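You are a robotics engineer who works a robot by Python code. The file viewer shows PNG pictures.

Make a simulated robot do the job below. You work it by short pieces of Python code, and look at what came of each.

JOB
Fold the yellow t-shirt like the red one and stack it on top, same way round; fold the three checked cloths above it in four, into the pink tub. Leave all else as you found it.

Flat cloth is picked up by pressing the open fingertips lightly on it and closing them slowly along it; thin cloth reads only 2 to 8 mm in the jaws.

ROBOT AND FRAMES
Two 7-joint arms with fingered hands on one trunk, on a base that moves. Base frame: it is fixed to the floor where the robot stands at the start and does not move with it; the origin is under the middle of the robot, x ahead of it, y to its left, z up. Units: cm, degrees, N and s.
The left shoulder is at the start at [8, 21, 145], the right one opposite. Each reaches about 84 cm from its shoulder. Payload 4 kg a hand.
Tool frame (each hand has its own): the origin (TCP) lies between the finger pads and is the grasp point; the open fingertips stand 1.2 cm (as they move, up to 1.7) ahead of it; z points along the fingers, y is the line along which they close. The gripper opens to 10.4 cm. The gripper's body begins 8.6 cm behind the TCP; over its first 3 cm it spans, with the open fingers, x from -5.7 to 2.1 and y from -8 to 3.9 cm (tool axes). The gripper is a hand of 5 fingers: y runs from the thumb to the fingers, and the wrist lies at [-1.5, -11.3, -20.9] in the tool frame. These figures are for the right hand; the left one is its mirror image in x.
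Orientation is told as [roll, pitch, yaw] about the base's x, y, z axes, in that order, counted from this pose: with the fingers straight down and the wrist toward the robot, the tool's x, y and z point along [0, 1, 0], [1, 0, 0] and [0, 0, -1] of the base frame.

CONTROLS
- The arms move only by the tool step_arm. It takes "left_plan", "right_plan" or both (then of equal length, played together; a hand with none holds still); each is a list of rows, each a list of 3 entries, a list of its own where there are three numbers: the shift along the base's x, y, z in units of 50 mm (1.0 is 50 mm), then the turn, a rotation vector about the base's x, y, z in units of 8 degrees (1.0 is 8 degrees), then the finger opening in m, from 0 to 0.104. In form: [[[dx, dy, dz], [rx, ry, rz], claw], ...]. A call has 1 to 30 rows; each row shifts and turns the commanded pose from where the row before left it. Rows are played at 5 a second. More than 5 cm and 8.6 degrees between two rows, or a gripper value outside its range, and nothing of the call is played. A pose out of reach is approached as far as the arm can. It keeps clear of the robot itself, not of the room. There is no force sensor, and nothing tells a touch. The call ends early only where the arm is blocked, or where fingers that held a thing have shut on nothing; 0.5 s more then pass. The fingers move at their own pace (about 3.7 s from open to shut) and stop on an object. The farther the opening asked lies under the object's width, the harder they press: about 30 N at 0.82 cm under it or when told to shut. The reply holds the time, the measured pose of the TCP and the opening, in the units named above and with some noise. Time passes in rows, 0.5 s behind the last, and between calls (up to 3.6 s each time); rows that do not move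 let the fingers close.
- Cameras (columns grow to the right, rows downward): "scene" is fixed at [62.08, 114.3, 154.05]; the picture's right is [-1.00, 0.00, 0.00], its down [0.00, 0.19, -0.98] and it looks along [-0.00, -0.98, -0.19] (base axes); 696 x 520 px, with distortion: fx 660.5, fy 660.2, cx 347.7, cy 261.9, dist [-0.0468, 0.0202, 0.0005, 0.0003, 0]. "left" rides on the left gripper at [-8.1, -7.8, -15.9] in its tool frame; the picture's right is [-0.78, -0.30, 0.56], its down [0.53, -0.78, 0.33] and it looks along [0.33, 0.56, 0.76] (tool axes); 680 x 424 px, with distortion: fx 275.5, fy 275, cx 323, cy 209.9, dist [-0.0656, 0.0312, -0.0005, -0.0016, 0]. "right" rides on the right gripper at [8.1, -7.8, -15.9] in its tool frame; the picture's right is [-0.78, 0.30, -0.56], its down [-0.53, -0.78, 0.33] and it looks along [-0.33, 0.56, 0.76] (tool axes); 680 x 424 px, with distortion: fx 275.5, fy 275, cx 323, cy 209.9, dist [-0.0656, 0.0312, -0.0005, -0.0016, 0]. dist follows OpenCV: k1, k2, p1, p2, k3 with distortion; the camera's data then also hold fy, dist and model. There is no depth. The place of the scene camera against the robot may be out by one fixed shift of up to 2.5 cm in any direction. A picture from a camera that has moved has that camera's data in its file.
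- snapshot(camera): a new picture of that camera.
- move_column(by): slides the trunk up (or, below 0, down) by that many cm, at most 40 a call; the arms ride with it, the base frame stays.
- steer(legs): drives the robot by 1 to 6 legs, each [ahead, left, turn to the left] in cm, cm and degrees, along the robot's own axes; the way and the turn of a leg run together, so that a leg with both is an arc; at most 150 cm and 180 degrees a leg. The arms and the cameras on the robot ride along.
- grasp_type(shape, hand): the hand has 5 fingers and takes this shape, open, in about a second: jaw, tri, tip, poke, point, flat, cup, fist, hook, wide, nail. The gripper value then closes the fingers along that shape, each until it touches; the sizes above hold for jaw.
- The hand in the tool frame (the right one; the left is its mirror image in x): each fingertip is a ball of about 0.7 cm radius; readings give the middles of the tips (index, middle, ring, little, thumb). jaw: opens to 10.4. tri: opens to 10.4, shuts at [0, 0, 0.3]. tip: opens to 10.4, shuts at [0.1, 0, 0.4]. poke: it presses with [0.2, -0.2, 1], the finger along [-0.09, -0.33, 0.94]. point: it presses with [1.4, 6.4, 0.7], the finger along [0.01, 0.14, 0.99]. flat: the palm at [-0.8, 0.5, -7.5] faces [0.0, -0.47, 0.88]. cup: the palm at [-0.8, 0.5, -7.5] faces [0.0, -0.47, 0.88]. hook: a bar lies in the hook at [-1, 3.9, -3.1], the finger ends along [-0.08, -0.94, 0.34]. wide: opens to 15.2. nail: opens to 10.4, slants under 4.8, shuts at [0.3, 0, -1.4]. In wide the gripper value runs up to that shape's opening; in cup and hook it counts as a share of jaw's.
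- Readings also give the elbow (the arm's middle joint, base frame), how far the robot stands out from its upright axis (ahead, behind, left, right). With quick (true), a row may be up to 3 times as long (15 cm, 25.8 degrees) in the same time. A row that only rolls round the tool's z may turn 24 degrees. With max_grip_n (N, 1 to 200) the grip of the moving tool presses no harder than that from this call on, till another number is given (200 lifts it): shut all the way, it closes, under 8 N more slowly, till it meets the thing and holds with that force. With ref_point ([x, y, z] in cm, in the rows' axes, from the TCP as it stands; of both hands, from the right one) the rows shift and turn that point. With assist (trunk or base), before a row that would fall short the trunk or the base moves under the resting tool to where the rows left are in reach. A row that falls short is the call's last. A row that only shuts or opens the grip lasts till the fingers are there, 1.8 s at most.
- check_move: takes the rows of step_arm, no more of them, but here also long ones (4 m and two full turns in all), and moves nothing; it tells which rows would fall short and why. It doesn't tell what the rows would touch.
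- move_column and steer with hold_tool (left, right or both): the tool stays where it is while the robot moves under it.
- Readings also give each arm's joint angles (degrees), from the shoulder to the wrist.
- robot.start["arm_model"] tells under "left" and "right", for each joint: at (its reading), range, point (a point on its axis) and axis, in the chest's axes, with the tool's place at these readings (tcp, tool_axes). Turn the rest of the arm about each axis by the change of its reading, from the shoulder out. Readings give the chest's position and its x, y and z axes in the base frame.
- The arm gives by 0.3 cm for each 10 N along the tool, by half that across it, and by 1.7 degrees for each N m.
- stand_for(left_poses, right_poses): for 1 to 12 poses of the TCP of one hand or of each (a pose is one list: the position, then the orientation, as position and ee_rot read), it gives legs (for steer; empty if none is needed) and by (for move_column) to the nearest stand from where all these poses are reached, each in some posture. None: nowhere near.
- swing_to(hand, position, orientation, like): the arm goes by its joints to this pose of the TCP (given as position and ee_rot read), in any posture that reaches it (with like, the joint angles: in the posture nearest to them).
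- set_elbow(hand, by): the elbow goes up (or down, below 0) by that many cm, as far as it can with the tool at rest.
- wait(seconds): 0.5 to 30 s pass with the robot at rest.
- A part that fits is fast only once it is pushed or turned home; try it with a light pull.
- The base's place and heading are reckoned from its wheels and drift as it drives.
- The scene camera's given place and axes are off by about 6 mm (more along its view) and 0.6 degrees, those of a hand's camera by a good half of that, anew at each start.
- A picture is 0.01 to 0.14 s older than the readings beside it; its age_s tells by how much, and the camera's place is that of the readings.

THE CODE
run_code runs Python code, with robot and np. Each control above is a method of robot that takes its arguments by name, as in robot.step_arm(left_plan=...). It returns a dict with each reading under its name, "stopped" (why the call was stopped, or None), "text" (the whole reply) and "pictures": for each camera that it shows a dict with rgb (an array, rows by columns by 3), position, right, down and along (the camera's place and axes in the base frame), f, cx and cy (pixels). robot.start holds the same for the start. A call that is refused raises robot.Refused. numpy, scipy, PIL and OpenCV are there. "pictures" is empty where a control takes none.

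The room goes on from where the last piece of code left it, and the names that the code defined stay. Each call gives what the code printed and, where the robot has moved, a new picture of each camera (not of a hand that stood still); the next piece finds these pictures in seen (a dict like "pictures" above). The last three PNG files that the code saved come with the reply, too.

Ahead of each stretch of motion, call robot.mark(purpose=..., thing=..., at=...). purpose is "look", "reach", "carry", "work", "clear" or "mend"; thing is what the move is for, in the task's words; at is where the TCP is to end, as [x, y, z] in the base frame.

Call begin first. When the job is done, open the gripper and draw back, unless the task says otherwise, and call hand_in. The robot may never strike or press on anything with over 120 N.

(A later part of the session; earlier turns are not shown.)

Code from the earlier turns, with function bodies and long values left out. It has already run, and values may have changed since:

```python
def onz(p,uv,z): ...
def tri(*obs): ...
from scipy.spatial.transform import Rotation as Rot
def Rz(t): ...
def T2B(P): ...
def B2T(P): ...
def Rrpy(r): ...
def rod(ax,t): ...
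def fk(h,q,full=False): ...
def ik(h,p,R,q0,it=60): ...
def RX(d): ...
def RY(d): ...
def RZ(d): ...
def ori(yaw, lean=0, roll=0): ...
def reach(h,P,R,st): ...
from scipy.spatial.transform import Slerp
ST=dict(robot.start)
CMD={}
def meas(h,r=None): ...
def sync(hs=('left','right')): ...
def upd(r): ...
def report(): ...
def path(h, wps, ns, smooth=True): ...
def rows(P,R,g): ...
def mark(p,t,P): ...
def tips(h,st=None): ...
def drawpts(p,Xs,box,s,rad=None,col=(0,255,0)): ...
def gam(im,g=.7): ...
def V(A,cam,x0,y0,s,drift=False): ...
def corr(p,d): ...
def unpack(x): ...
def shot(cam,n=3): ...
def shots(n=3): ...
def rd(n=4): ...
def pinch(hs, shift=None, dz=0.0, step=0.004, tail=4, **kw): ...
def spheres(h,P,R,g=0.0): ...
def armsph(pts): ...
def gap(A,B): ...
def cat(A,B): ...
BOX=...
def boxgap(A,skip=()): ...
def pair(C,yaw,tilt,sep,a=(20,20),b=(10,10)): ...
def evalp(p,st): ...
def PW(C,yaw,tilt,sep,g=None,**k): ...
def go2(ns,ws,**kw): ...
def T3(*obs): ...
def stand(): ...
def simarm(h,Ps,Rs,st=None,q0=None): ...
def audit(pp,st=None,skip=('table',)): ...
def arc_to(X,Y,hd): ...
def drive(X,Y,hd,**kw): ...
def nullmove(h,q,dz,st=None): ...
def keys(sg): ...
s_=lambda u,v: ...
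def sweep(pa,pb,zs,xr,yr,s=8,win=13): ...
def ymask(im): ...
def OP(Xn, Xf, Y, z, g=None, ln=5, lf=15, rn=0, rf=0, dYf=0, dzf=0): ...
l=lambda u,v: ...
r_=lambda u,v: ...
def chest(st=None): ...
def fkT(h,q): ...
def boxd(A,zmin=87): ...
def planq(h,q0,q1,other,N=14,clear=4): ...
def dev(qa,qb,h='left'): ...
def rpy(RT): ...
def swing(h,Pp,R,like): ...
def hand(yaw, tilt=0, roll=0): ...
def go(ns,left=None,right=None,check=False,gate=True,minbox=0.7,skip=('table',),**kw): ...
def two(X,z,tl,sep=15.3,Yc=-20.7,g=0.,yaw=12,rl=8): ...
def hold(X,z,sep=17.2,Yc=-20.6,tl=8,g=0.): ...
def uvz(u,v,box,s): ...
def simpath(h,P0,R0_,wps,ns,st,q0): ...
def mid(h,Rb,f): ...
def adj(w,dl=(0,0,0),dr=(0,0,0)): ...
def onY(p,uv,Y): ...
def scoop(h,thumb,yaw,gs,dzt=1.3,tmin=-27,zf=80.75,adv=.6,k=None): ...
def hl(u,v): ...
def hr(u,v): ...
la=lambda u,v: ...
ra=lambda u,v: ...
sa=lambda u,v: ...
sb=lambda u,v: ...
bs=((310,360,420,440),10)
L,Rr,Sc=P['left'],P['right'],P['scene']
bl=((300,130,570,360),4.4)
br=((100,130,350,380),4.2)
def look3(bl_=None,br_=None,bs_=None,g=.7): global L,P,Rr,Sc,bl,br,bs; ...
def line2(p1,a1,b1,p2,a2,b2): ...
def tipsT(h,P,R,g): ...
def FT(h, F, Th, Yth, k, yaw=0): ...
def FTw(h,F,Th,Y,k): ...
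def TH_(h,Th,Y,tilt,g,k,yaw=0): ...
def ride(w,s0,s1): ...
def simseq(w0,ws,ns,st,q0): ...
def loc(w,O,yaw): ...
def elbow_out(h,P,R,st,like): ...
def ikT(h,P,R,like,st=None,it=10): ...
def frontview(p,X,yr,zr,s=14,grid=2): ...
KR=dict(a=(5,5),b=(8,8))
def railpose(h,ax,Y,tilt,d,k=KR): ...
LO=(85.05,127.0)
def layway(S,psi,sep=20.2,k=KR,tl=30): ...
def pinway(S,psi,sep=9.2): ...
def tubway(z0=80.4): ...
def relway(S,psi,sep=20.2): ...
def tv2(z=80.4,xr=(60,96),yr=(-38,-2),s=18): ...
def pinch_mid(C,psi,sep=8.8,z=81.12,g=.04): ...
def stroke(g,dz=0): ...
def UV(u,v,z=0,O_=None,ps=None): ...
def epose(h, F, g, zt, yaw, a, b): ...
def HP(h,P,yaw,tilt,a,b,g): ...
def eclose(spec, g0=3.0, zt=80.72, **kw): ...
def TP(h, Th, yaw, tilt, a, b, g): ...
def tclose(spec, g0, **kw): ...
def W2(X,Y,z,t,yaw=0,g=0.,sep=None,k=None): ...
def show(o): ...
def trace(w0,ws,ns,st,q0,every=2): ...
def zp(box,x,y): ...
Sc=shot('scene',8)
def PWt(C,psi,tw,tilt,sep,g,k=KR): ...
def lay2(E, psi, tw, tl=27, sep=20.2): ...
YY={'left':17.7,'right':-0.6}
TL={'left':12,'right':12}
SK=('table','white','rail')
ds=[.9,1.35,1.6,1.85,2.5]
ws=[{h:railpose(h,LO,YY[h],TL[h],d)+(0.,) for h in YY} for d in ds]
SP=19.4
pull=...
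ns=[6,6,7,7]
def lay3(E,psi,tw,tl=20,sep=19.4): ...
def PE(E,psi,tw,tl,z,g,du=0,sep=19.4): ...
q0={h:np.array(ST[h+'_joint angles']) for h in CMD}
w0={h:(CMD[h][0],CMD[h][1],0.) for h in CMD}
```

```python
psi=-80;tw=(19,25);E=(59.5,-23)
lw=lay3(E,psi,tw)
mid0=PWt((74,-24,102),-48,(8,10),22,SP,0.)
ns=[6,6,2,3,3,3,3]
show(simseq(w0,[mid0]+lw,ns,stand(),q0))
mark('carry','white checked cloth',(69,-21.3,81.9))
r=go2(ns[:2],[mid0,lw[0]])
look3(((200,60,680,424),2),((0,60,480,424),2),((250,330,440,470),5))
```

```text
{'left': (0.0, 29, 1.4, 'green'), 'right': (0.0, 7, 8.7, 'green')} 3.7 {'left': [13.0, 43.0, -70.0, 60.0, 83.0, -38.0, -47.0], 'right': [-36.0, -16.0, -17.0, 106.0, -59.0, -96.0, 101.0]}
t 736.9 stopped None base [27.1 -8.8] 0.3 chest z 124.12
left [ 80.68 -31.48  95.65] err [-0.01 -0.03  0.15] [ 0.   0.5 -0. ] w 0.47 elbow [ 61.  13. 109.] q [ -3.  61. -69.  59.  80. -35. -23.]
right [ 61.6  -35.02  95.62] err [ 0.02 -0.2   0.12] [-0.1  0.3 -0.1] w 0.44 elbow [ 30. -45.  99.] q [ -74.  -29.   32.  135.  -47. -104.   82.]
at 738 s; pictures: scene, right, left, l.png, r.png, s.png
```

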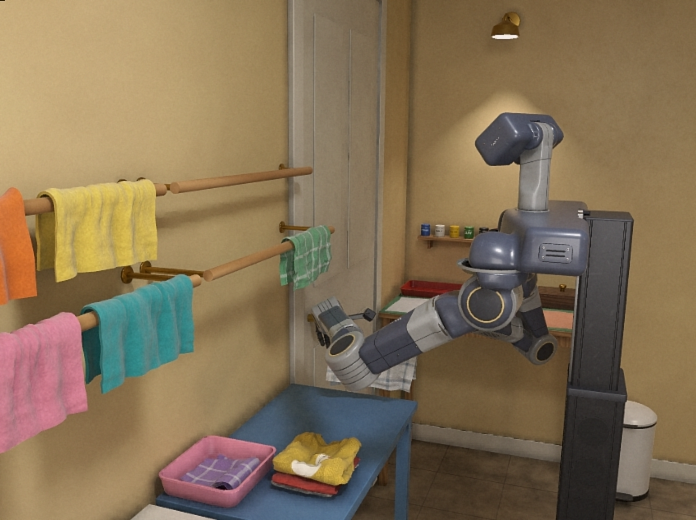

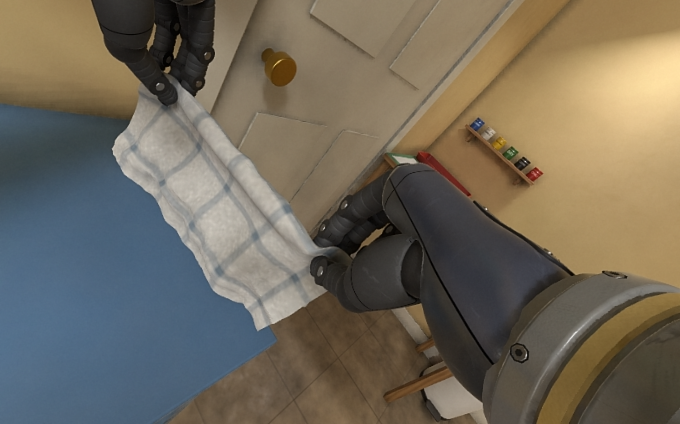

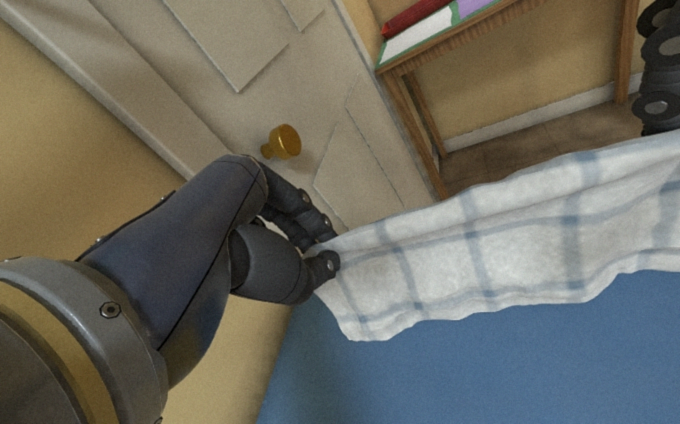

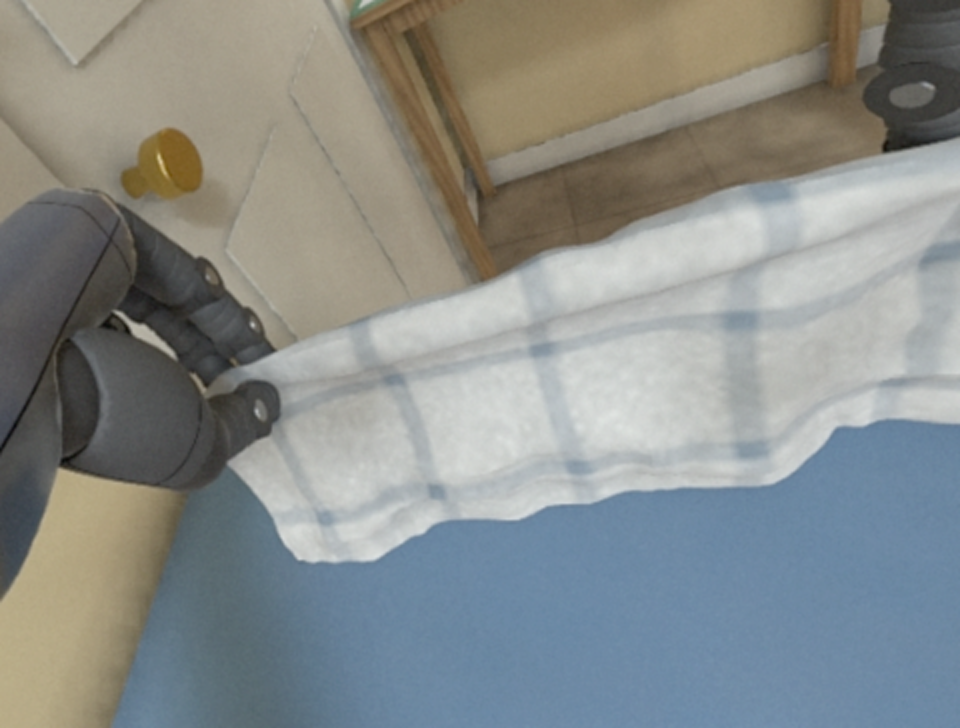

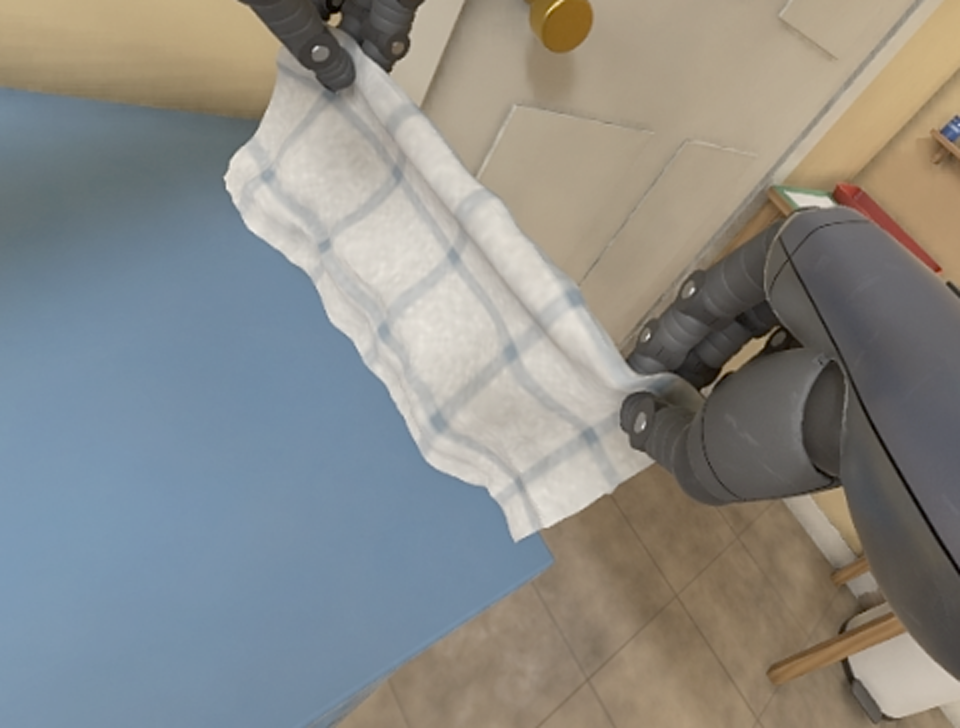

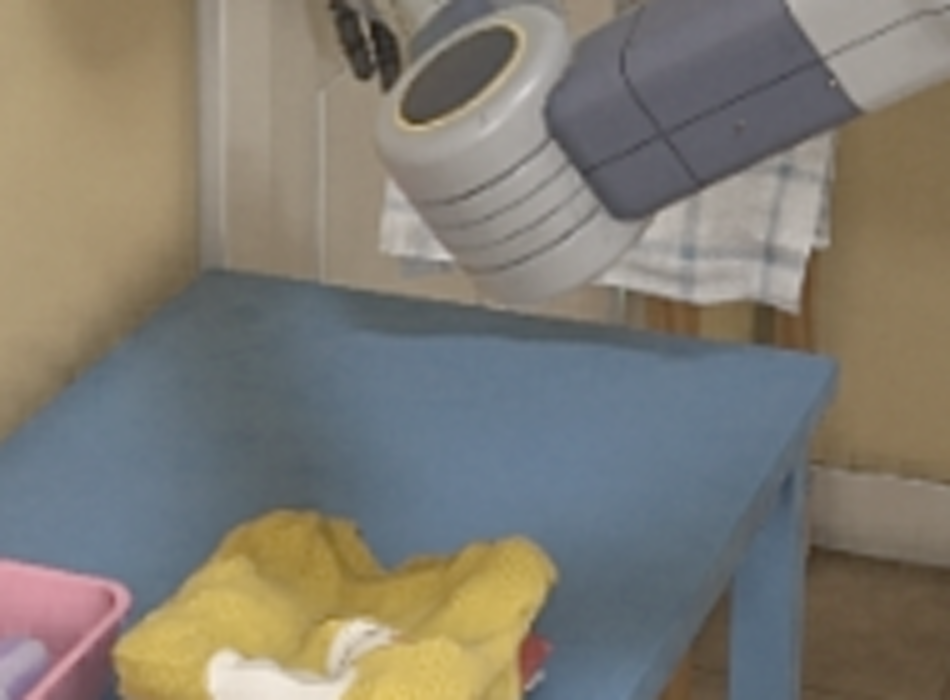

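```python
for a,b in [((325,517),(267,175)),((435,492),(323,245)),((578,467),(385,332)),((750,455),(438,425))]:
    print(T3((L,zp(bl,*a)),(Rr,zp(br,*b))))
print(T3((Rr,zp(br,515,542)),(Sc,zp(bs,797,310))), B2T(onz(Rr,zp(br,553,563),80)).round(1))
```

```text
(array([ 80.8, -29.8,  89.1]), [0.1, 0.1])
(array([ 76.5, -30.9,  88.7]), [0.09, 0.09])
(array([ 71.7, -32.1,  87.8]), [0.06, 0.06])
(array([ 66.8, -32.7,  87. ]), [0.02, 0.02])
(array([ 61.5, -34.8,  84.3]), [0.39, 0.39]) [ 59.7 -39.   80. ]
at 738 s; pictures: none, as the robot has not moved
```

```python
ws=[adj(PE(E,psi,tw,t,z,0.,du=d),(0,0,dz)) for d,z,t,dz in [(12,91.7,22,-1.2),(8.3,89.9,22,-1.2),(4.8,87.3,21,-1.1),(1.8,84.2,20,-.6),(0,82.0,17,0)]]
r=go2([3,4,3,3,3],ws)
look3(((200,60,680,424),2),((0,60,480,424),2),((250,330,440,470),5));tv2(80.5,(52,88),(-42,-12),21)
```

```text
t 741.9 stopped None base [27.1 -8.8] 0.3 chest z 124.15
left [ 78.62 -19.58  82.16] err [0.01 0.05 0.16] [-0.1  0.2  0. ] w 0.47 elbow [ 54.  19. 102.] q [ 14.  44. -73.  61.  84. -37. -46.]
right [ 59.52 -23.12  82.1 ] err [ 0.02 -0.12  0.1 ] [0.  0.3 0.2] w 0.44 elbow [ 33. -40.  96.] q [ -79.  -16.   15.  107.  -50. -106.  107.]
at 742 s; pictures: scene, right, left, r.png, s.png, tv.png
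```

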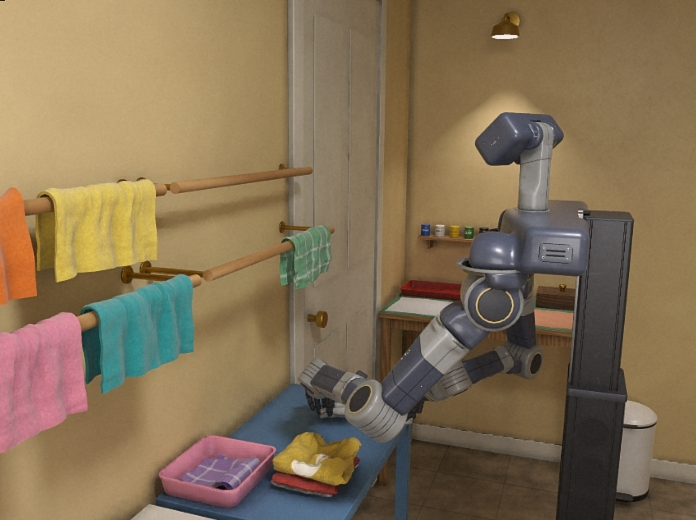

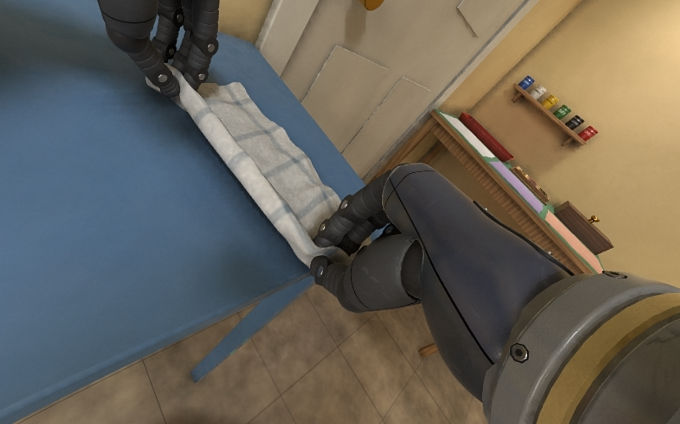

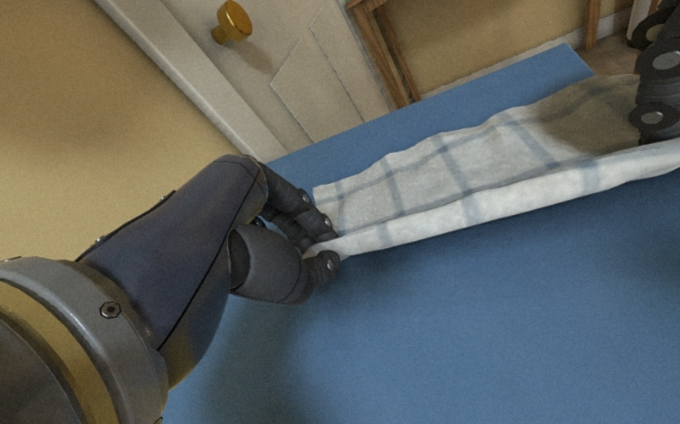

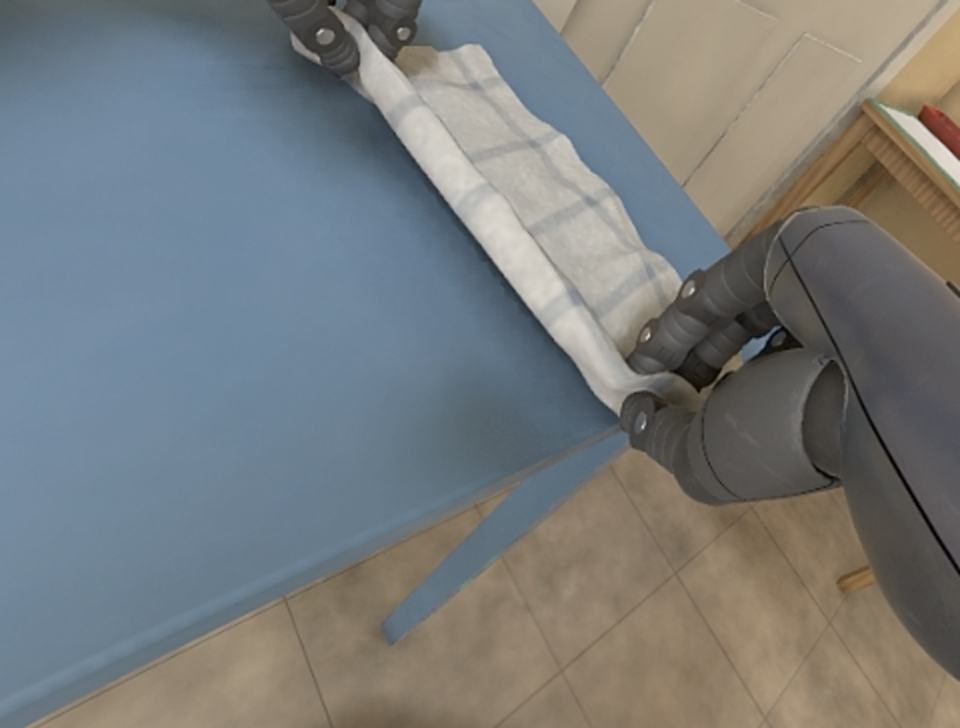

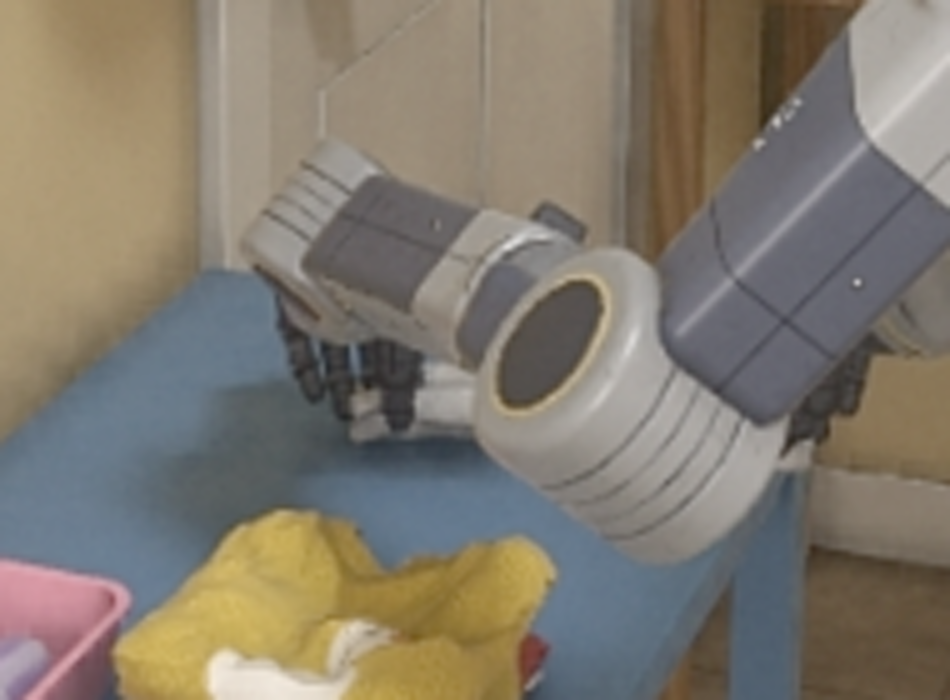

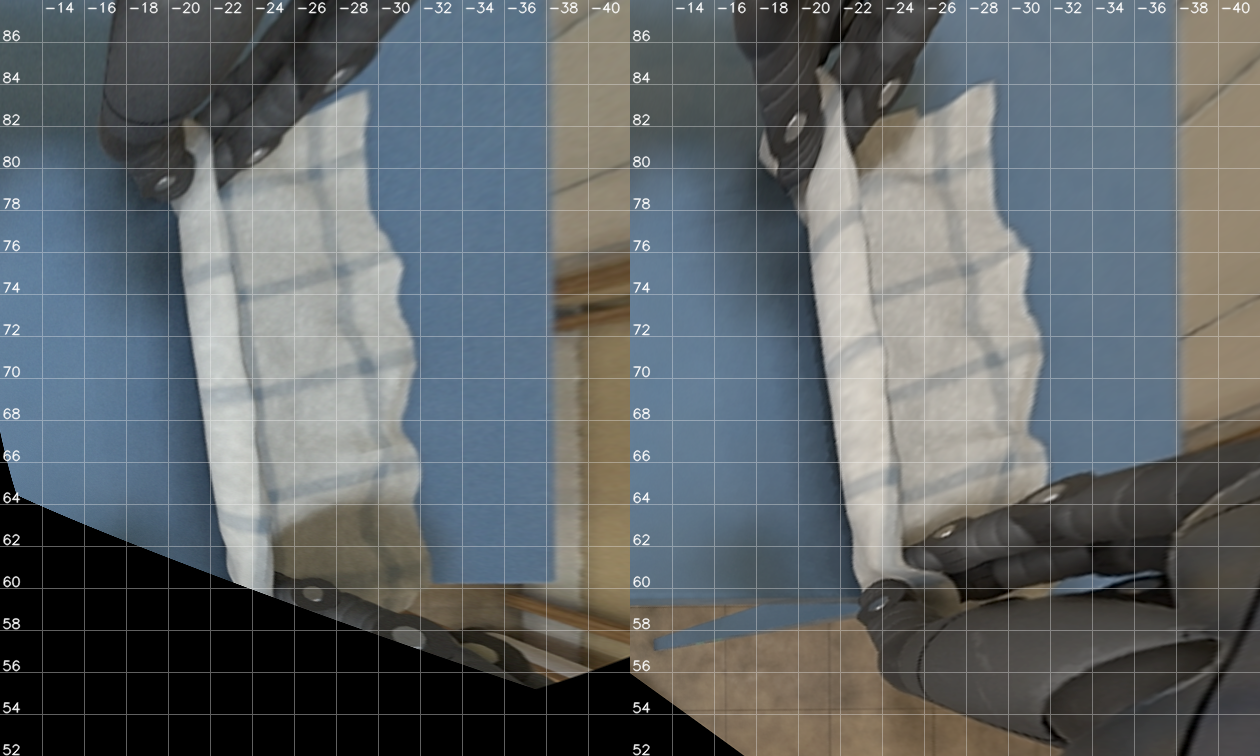

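```python
e1=PE((58.2,-20.3),-87,(24,31),16,81.9,0.)
def back(w,d,g,dz=0,dt=0):
    o={}
    for h in w:
        y=w[h][1][:,1].copy();y[2]=0;y/=np.linalg.norm(y);ax=np.cross([0,0,1],y)
        o[h]=(w[h][0]-y*d+[0,0,dz],Rot.from_rotvec(ax*np.radians(dt)).as_matrix()@w[h][1],g)
    return o
e2=back(e1,1.0,.016,0,4);e3=back(e1,2.5,.04,.1,8);e4=back(e1,2.8,.044,3.5,6)
f1={'left':HP('left',(68,-13,88),-30,18,8,14,.046),'right':HP('right',(55,-27,86),-25,22,8,14,.046)}
f2={'left':TP('left',(54,-18,82),0,36,10,20,4.6),'right':TP('right',(53,-29.5,81.5),0,38,10,20,4.6)}
ns=[4,3,4,3,6,7]
q0={h:np.array(ST[h+'_joint angles']) for h in CMD};w0={h:(CMD[h][0],CMD[h][1],0.) for h in CMD}
ws=[e1,e2,e3,e4,f1,f2]
show(simseq(w0,ws,ns,stand(),q0));trace(w0,ws,ns,stand(),q0,3)
print(np.degrees(np.arcsin(e1['right'][1][2,1])),np.degrees(np.arcsin(e3['right'][1][2,1])))
pp={h:path(h,[w[h] for w in ws],ns) for h in CMD};print(robot.check_move(**{h+'_plan':rows(*pp[h]) for h in pp})['text'][:200])
```

```text
{'left': (0.1, 0, 5.1, 'stack'), 'right': (1.5, 0, 9.8, 'stack')} 4.1 {'left': [37.0, 22.0, -142.0, 95.0, -65.0, -79.0, 110.0], 'right': [-77.0, -66.0, 4.0, 103.0, -113.0, -57.0, 158.0]}
left [[13, 44, -72, 60], [14, 43, -72, 61], [15, 44, -73, 62], [16, 45, -75, 64], [17, 46, -75, 66], [23, 44, -76, 76], [43, 28, -85, 97], [82, 20, -125, 110], [73, 28, -147, 110], [37, 22, -142, 95]] err 0.1 mg 0
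right [[-74, -16, 12, 106], [-66, -12, 2, 104], [-59, -11, -5, 105], [-53, -11, -10, 106], [-48, -10, -15, 108], [-44, -14, -21, 114], [-47, -41, -12, 124], [-57, -60, -2, 123], [-65, -66, 3, 115], [-77, -66, 4, 103]] err 1.5 mg 0
16.633481248626154 8.633481248626154
every row is in reach
left fingertips at the last pose, as now bent (base frame): [[47.0, -37.5, 84.6], [48.0, -36.1, 84.4], [48.7, -34.5, 84.1], [49.3, -32.9, 84.9], [46.4, -36.3, 83.9]]
right finger
at 742 s; pictures: scene
```

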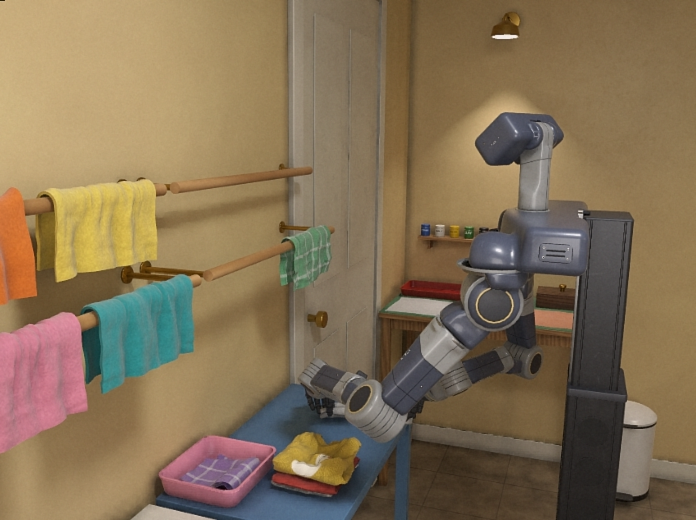

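```python
e1=adj(PE((58.2,-19.3),-87,(24,34),16,81.9,0.),(0,0,0))
e2=back(e1,1.0,.016,0,4);e3=back(e1,2.5,.04,.1,8);e4=back(e1,2.8,.044,3.8,4)
mark('clear','white checked cloth',(66.5,-16.5,85.7))
r=go2([4,3,4,3],[e1,e2,e3,e4])
look3(((200,0,680,364),2),((0,0,480,364),2),((250,330,440,470),5));tv2(80.5,(52,88),(-40,-10),21)
```

```text
t 745.3 stopped None base [27.1 -8.8] 0.3 chest z 124.1
left [ 76.61 -15.52  85.83] err [0.08 0.16 0.13] [-0.2  0.4  0.2] w 4.13 elbow [ 54.  23. 103.] q [ 24.  47. -77.  73.  78. -46. -35.]
right [ 56.3  -17.26  85.81] err [-0.02 -0.03  0.11] [-0.3  0.2  0.1] w 4.29 elbow [ 33. -35.  95.] q [ -72.   -7.    1.  111.  -52. -115.  102.]
at 745 s; pictures: scene, right, left, r.png, s.png, tv.png
```

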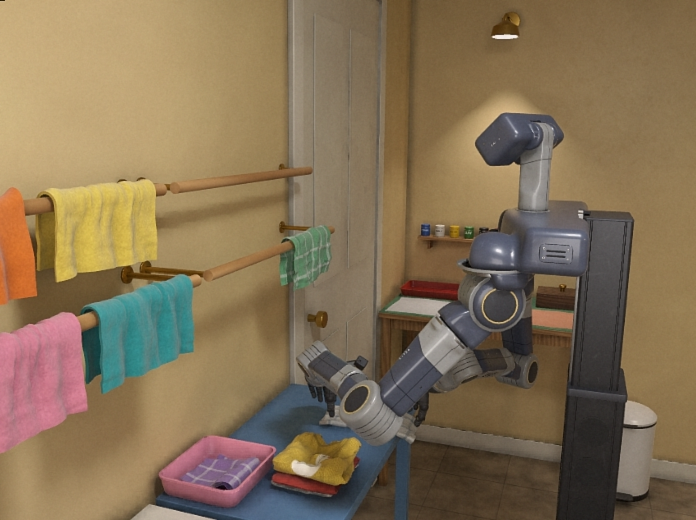

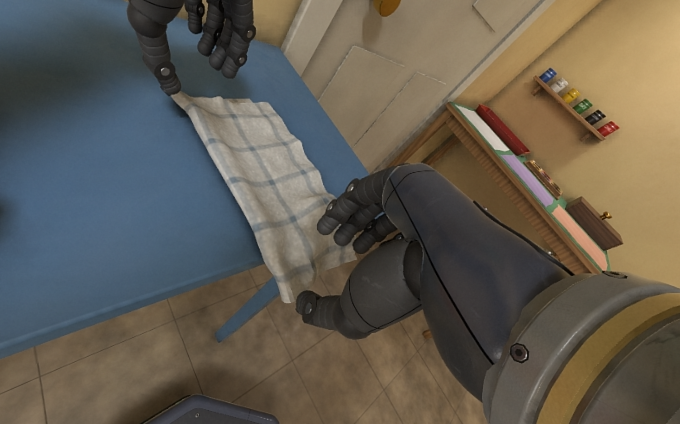

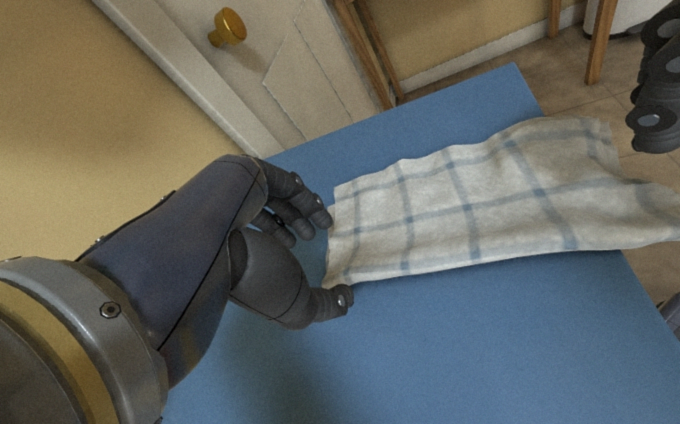

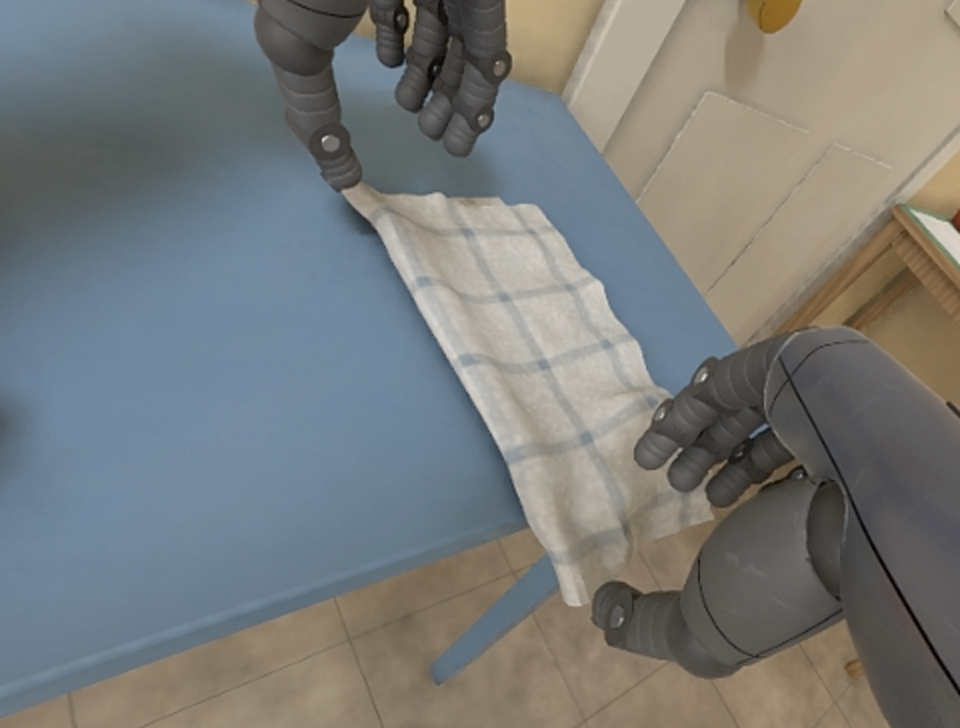

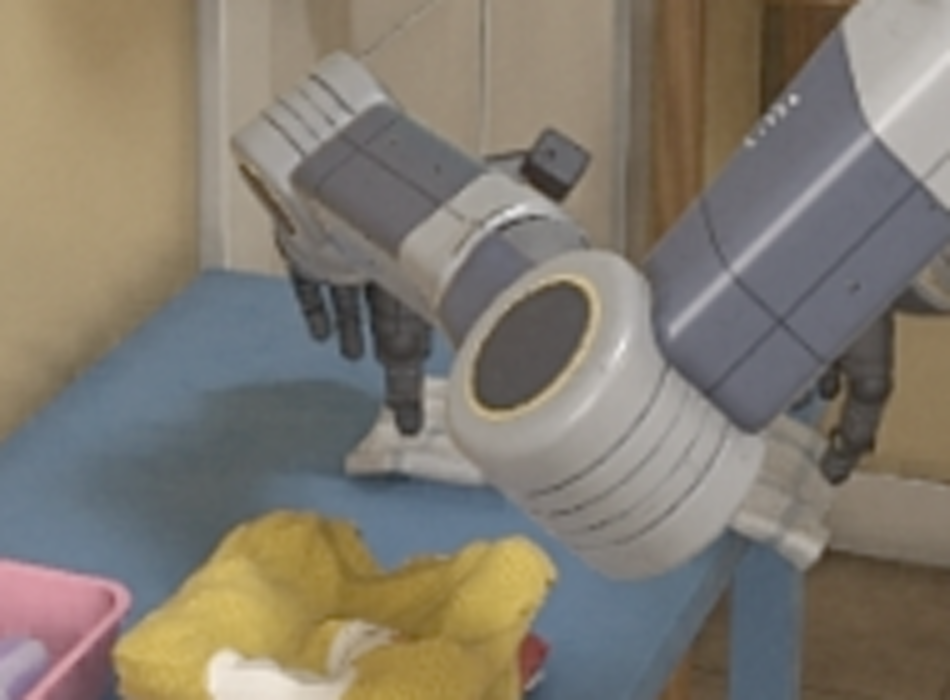

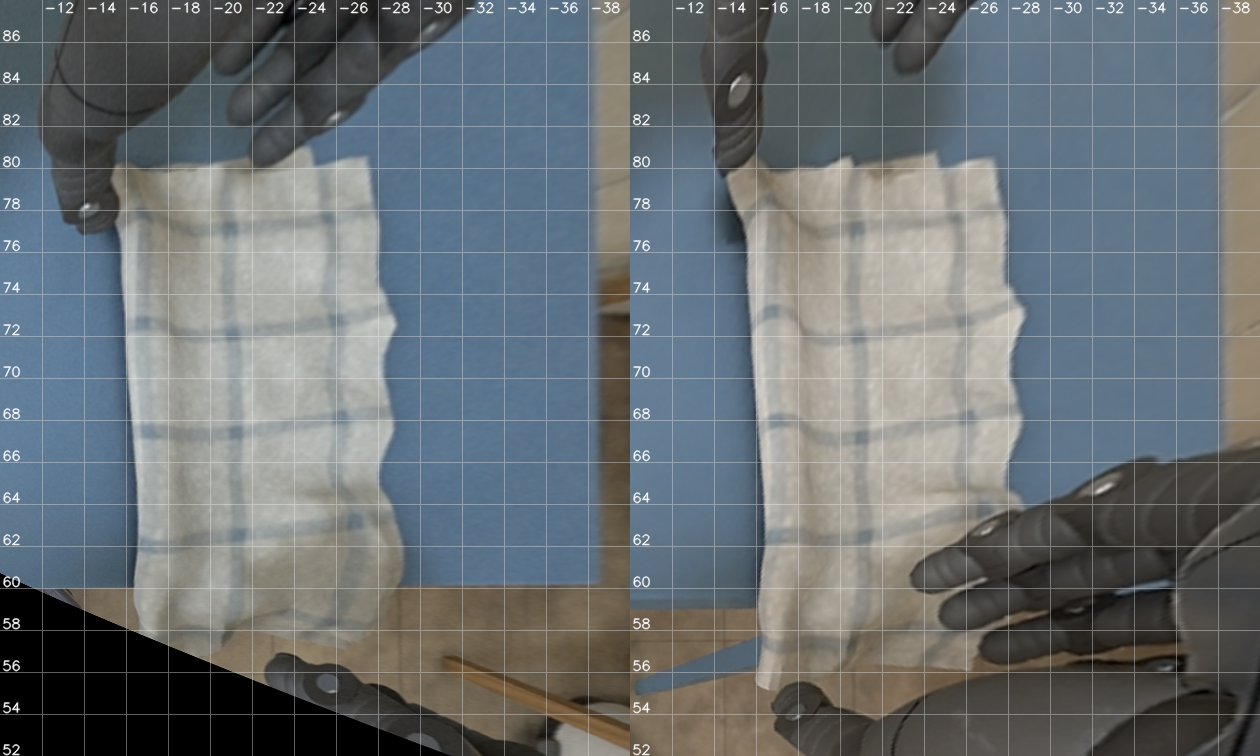

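```python
f0={'left':HP('left',(72,-12,88.5),-42,16,8,12,.05),'right':HP('right',(55.5,-21.5,87),-34,14,6,10,.05)}
f1={'left':HP('left',(63,-12.5,88),-18,24,9,17,.058),'right':HP('right',(55.5,-25,86),-15,26,8,16,.058)}
f2={'left':TP('left',(52.6,-17.3,80.5),0,42,10,22,6.4),'right':TP('right',(52.6,-26,80.5),0,42,10,22,6.4)}
ns=[4,6,8];ws=[f0,f1,f2]
q0={h:np.array(ST[h+'_joint angles']) for h in CMD};w0={h:(CMD[h][0],CMD[h][1],0.04) for h in CMD}
show(simseq(w0,ws,ns,stand(),q0));trace(w0,ws,ns,stand(),q0,3)
pp={h:path(h,[w[h] for w in ws],ns) for h in CMD};t=robot.check_move(**{h+'_plan':rows(*pp[h]) for h in pp})['text'];print(t[:1500])
```

```text
{'left': (1.2, 0, 5.7, 'stack'), 'right': (0.0, 1, 13.7, 'stack')} 2.2 {'left': [22.0, 26.0, -141.0, 91.0, -65.0, -90.0, 119.0], 'right': [-81.0, -61.0, 1.0, 101.0, -111.0, -63.0, 153.0]}
left [[23, 47, -77, 72], [42, 38, -84, 92], [66, 20, -102, 105], [88, 26, -138, 114], [70, 35, -147, 114], [40, 36, -147, 105], [22, 26, -141, 91]] err 1.2 mg 0
right [[-69, -8, -1, 110], [-62, -25, -7, 123], [-62, -43, -5, 127], [-66, -56, -2, 124], [-68, -61, 0, 117], [-73, -62, 1, 110], [-81, -61, 1, 101]] err 0.0 mg 1
every row is in reach
left fingertips at the last pose, as now bent (base frame): [[47.3, -37.3, 85.5], [48.5, -36.1, 85.3], [49.4, -34.6, 85.3], [50.0, -32.9, 86.0], [44.3, -34.6, 81.4]]
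right fingertips at the last pose, as now bent (base frame): [[45.4, -42.4, 85.4], [45.5, -44.1, 85.2], [45.3, -45.7, 85.3], [44.7, -47.5, 86.0], [41.2, -42.5, 81.2]]
at 745 s; pictures: scene
```

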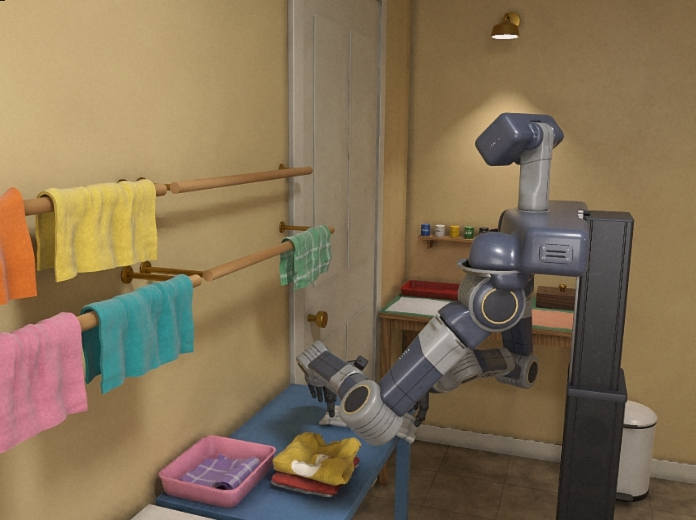

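```python
st0=stand();print(st0)
g1={'left':TP('left',(58.2,-18,76.5),0,50,10,22,6.4),'right':TP('right',(58.2,-25.7,76.5),0,50,10,22,6.4)}
g2={'left':TP('left',(58.5,-18,81.2),0,44,10,22,.3),'right':TP('right',(58.5,-25.7,81.2),0,44,10,22,.3)}
for bx,by in [(17,-8.8),(14,-8.8),(15,-14),(12,-14)]:
    st=(bx,by,st0[2],st0[3]);wr_=ride(w0,st0,st)
    m={h:((np.array(wr_[h][0])+f2[h][0])/2+[0,0,2.5],Slerp([0,1],Rot.from_matrix([wr_[h][1],f2[h][1]]))(.5).as_matrix(),.055) for h in CMD}
    o=simseq(wr_,[m,f2],[6,6],st,q0);print(bx,by,end=' ');show(o)
    o=simseq(f2,[g1,g2],[6,6],st,o[2]);show(o)
```

```text
(np.float64(27.13956075827382), np.float64(-8.808969397606262), 124.1, np.float64(0.3000000000000007))
17 -8.8 {'left': (0.0, 4, 7.0, 'stack'), 'right': (0.0, 1, 21.0, 'stack')} 0.8 {'left': [58.0, 18.0, -139.0, 87.0, -80.0, -54.0, 114.0], 'right': [-82.0, -55.0, 23.0, 98.0, -112.0, -43.0, 159.0]}
{'left': (0.0, 11, 10.9, 'stack'), 'right': (0.0, 6, 23.4, 'stack')} 1.2 {'left': [41.0, 20.0, -123.0, 80.0, -81.0, -53.0, 120.0], 'right': [-89.0, -52.0, 29.0, 90.0, -112.0, -44.0, 163.0]}
14 -8.8 {'left': (0.0, 7, 7.1, 'stack'), 'right': (0.0, 1, 23.2, 'stack')} 0.8 {'left': [64.0, 14.0, -135.0, 85.0, -84.0, -45.0, 113.0], 'right': [-84.0, -53.0, 29.0, 95.0, -112.0, -38.0, 161.0]}
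{'left': (0.0, 16, 10.9, 'stack'), 'right': (0.0, 3, 23.4, 'stack')} 1.2 {'left': [46.0, 14.0, -114.0, 77.0, -90.0, -42.0, 120.0], 'right': [-93.0, -50.0, 35.0, 87.0, -113.0, -40.0, 165.0]}
15 -14 {'left': (0.0, 0, 9.6, 'stack'), 'right': (0.0, 1, 23.8, 'stack')} 0.8 {'left': [70.0, 26.0, -145.0, 91.0, -82.0, -49.0, 119.0], 'right': [-80.0, -45.0, 26.0, 98.0, -109.0, -35.0, 149.0]}
{'left': (0.0, 4, 10.9, 'stack'), 'right': (0.0, 11, 23.4, 'stack')} 1.2 {'left': [52.0, 28.0, -132.0, 83.0, -81.0, -51.0, 126.0], 'right': [-88.0, -41.0, 33.0, 89.0, -112.0, -36.0, 155.0]}
12 -14 {'left': (0.2, 0, 10.3, 'stack'), 'right': (0.0, 1, 24.7, 'stack')} 0.8 {'left': [76.0, 21.0, -140.0, 89.0, -86.0, -39.0, 118.0], 'right': [-82.0, -42.0, 32.0, 95.0, -110.0, -30.0, 151.0]}
{'left': (0.0, 10, 10.9, 'stack'), 'right': (0.0, 7, 23.4, 'stack')} 1.2 {'left': [55.0, 23.0, -123.0, 80.0, -87.0, -41.0, 126.0], 'right': [-92.0, -39.0, 41.0, 86.0, -113.0, -32.0, 157.0]}
at 745 s; pictures: none, as the robot has not moved
```

```python
f2={'left':TP('left',(52.4,-17,80.5),0,42,10,22,4.3),'right':TP('right',(52.4,-26.3,80.5),0,42,10,22,4.3)}
LK={'left':np.array([-28,-30,-26,92,48,36,-45.]),'right':np.array([-27,-50,7,100,-3,30,17.])}
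def swingsim(h,qa,qb,other=None,n=12):
    out=[]
    for f in np.linspace(0,1,n+1):
        p,R,pts=fkT(h,qa*(1-f)+qb*f);sp=cat(spheres(h,p,R,4.3),armsph(pts));tp=tipsT(h,p,R,4.3)
        out.append((p.round(0).astype(int).tolist(),round(float(tp[:,2].min()),1),float(boxgap(sp)[0]),boxgap(sp)[1],None if other is None else round(float(gap(sp,other)),1)))
    return out,sp
QT={}
for h in LK: QT[h],e,pts=ikT(h,f2[h][0],f2[h][1],LK[h]);print(h,QT[h].round(),e)
_,spl=swingsim('left',q0['left'],q0['left'],n=1)
o,spr=swingsim('right',q0['right'],QT['right'],spl);[print(x) for x in o]
o,_=swingsim('left',q0['left'],QT['left'],spr);[print(x) for x in o];
```

```text
left [-19. -29. -40.  90.  54.  40. -54.] 3.099259705507999e-14
right [-30. -56.  12.  99.  -2.  40.  20.] 3.280603187289544e-14
([56, -17, 86], 85.1, 8.4, 'table', 8.2)
([58, -17, 83], 82.3, 5.1, 'table', 8.5)
([58, -16, 80], 79.6, 2.1, 'table', 9.5)
([59, -16, 78], 77.3, -0.5, 'table', 11.0)
([58, -16, 76], 75.4, -1.1, 'table', 12.9)
([58, -16, 74], 74.0, -1.6, 'table', 14.5)
([57, -16, 74], 73.1, -1.6, 'table', 15.5)
([57, -17, 74], 72.9, -1.6, 'table', 16.4)
([56, -18, 74], 73.2, -1.3, 'table', 17.2)
([56, -19, 75], 74.2, -1.1, 'table', 17.9)
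([56, -21, 77], 75.8, -0.1, 'table', 18.3)
([55, -23, 80], 77.9, 3.0, 'table', 18.9)
([54, -26, 83], 80.5, 6.8, 'table', 20.9)
([77, -15, 86], 85.1, 7.2, 'stack', 20.9)
([75, -20, 87], 85.3, 7.9, 'table', 17.9)
([73, -24, 87], 85.8, 7.9, 'table', 14.4)
([71, -28, 88], 86.3, 6.8, 'stack', 11.4)
([70, -30, 89], 86.7, 6.4, 'stack', 8.5)
([68, -31, 89], 86.9, 7.4, 'stack', 6.0)
([66, -31, 89], 86.7, 7.3, 'table', 3.7)
([65, -31, 89], 86.2, 6.6, 'table', 1.7)
([63, -30, 88], 85.3, 6.0, 'table', -0.2)
([61, -28, 86], 84.2, 5.9, 'table', -0.3)
([59, -25, 85], 82.9, 6.8, 'table', 2.4)
([57, -21, 84], 81.6, 7.1, 'table', 1.8)
([54, -17, 83], 80.5, 6.8, 'table', 3.1)
at 745 s; pictures: none, as the robot has not moved
```

```python
f0={'left':HP('left',(74,-12.5,88),-38,14,8,12,.05),'right':HP('right',(59,-23,87.5),-30,12,6,14,.05)}
f1={'left':HP('left',(69,-13,88),-5,18,9,18,.056),'right':HP('right',(61.5,-27,87),0,18,9,20,.056)}
f2={'left':TP('left',(52.6,-17.3,80.5),0,42,10,22,6.4),'right':TP('right',(52.6,-26,80.5),0,42,10,22,6.4)}
ns=[4,6,9];ws=[f0,f1,f2]
show(simseq(w0,ws,ns,stand(),q0));trace(w0,ws,ns,stand(),q0,3)
mark('reach','white checked cloth',(59,-21.8,82))
r=go2(ns[:2],ws[:2])
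```

```text
{'left': (0.0, 3, 6.4, 'stack'), 'right': (0.0, 1, 13.7, 'stack')} 2.2 {'left': [26.0, 25.0, -143.0, 91.0, -67.0, -88.0, 118.0], 'right': [-7.0, -52.0, 14.0, 101.0, -38.0, 44.0, 48.0]}
left [[23, 47, -77, 72], [38, 39, -83, 90], [48, 22, -86, 100], [75, 12, -116, 107], [69, 23, -132, 109], [54, 30, -141, 106], [33, 27, -144, 95]] err 0.0 mg 3
right [[-69, -8, -1, 110], [-61, -30, 2, 126], [-61, -49, 16, 129], [-64, -61, 30, 124], [-53, -58, 29, 118], [-31, -53, 22, 112], [-12, -52, 16, 104]] err 0.0 mg 1
t 747.9 stopped None base [27.1 -8.8] 0.3 chest z 124.16
left [ 69.07 -12.91  88.16] err [0.07 0.09 0.16] [-0.1 -0.1 -0.2] w 5.51 elbow [35. 20. 95.] q [  82.   13. -128.  109.  -14.  -45.   45.]
right [ 61.53 -27.11  87.03] err [ 0.03 -0.11  0.03] [-0.4 -0.1  0.1] w 5.51 elbow [ 25. -56. 113.] q [-71. -65.  32. 121. -40. -15.  97.]
at 748 s; pictures: scene, right, left
```

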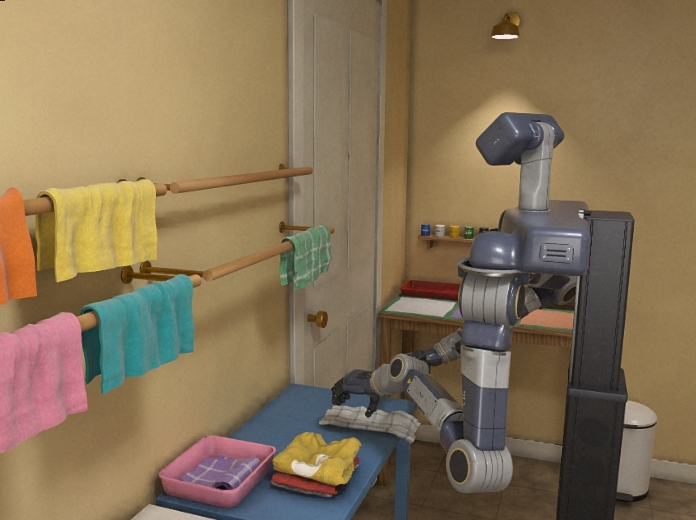

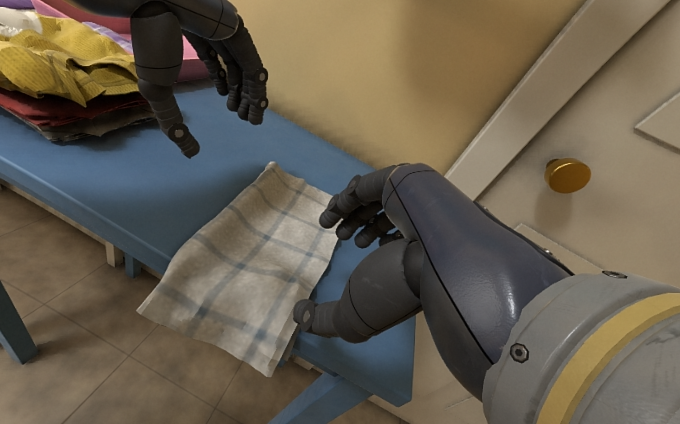

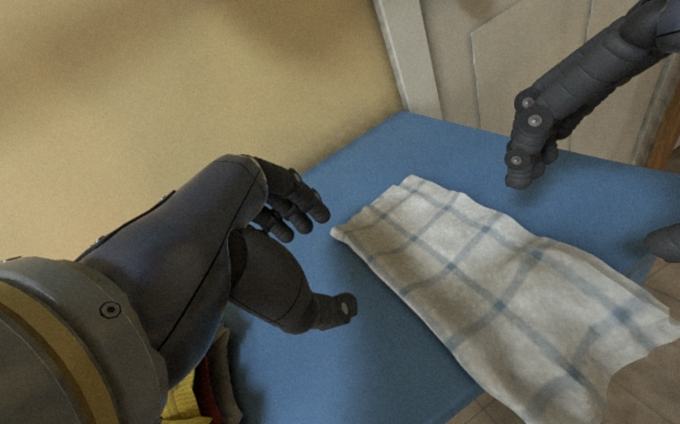

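```python
look3(((330,130,680,424),2.8),((110,130,420,400),3),((290,380,440,470),6))
q0={h:np.array(ST[h+'_joint angles']) for h in CMD}
f2={'left':TP('left',(52.4,-16.5,82),0,40,10,22,5.5),'right':TP('right',(52.4,-26.5,82),0,40,10,22,5.5)}
for h in LK: QT[h],e,pts=ikT(h,f2[h][0],f2[h][1],LK[h]);print(h,QT[h].round(),e)
_,spl=swingsim('left',q0['left'],q0['left'],n=1)
o,spr=swingsim('right',q0['right'],QT['right'],spl,8);[print(x) for x in o]
o,_=swingsim('left',q0['left'],QT['left'],spr,8);[print(x) for x in o];
```

```text
left [-16. -32. -39.  95.  56.  34. -59.] 3.094941263756018e-14
right [-31. -59.  13. 105.  -1.  35.  22.] 1.1952254321301472e-13
([62, -27, 87], 85.9, 9.1, 'table', 9.9)
([59, -27, 85], 84.1, 7.2, 'table', 11.5)
([58, -27, 84], 82.8, 5.9, 'table', 13.1)
([56, -26, 83], 81.9, 5.1, 'table', 13.8)
([55, -26, 83], 81.5, 4.9, 'table', 13.8)
([55, -25, 83], 81.3, 5.3, 'table', 13.8)
([54, -25, 83], 81.5, 6.1, 'table', 13.8)
([54, -25, 84], 81.9, 7.1, 'table', 13.9)
([55, -26, 85], 82.4, 8.3, 'table', 14.0)
([69, -13, 88], 87.0, 6.6, 'stack', 14.0)
([68, -20, 93], 91.1, 11.5, 'stack', 10.0)
([66, -26, 97], 95.1, 14.8, 'stack', 8.1)
([64, -29, 101], 98.4, 16.3, 'stack', 7.8)
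([62, -31, 102], 99.9, 17.4, 'stack', 7.4)
([60, -30, 102], 99.0, 18.5, 'stack', 5.7)
([59, -28, 98], 95.4, 15.9, 'table', 2.7)
([57, -24, 92], 89.4, 12.4, 'table', 3.3)
([55, -17, 85], 82.4, 8.3, 'table', 3.6)
at 748 s; pictures: l.png, r.png, s.png
```

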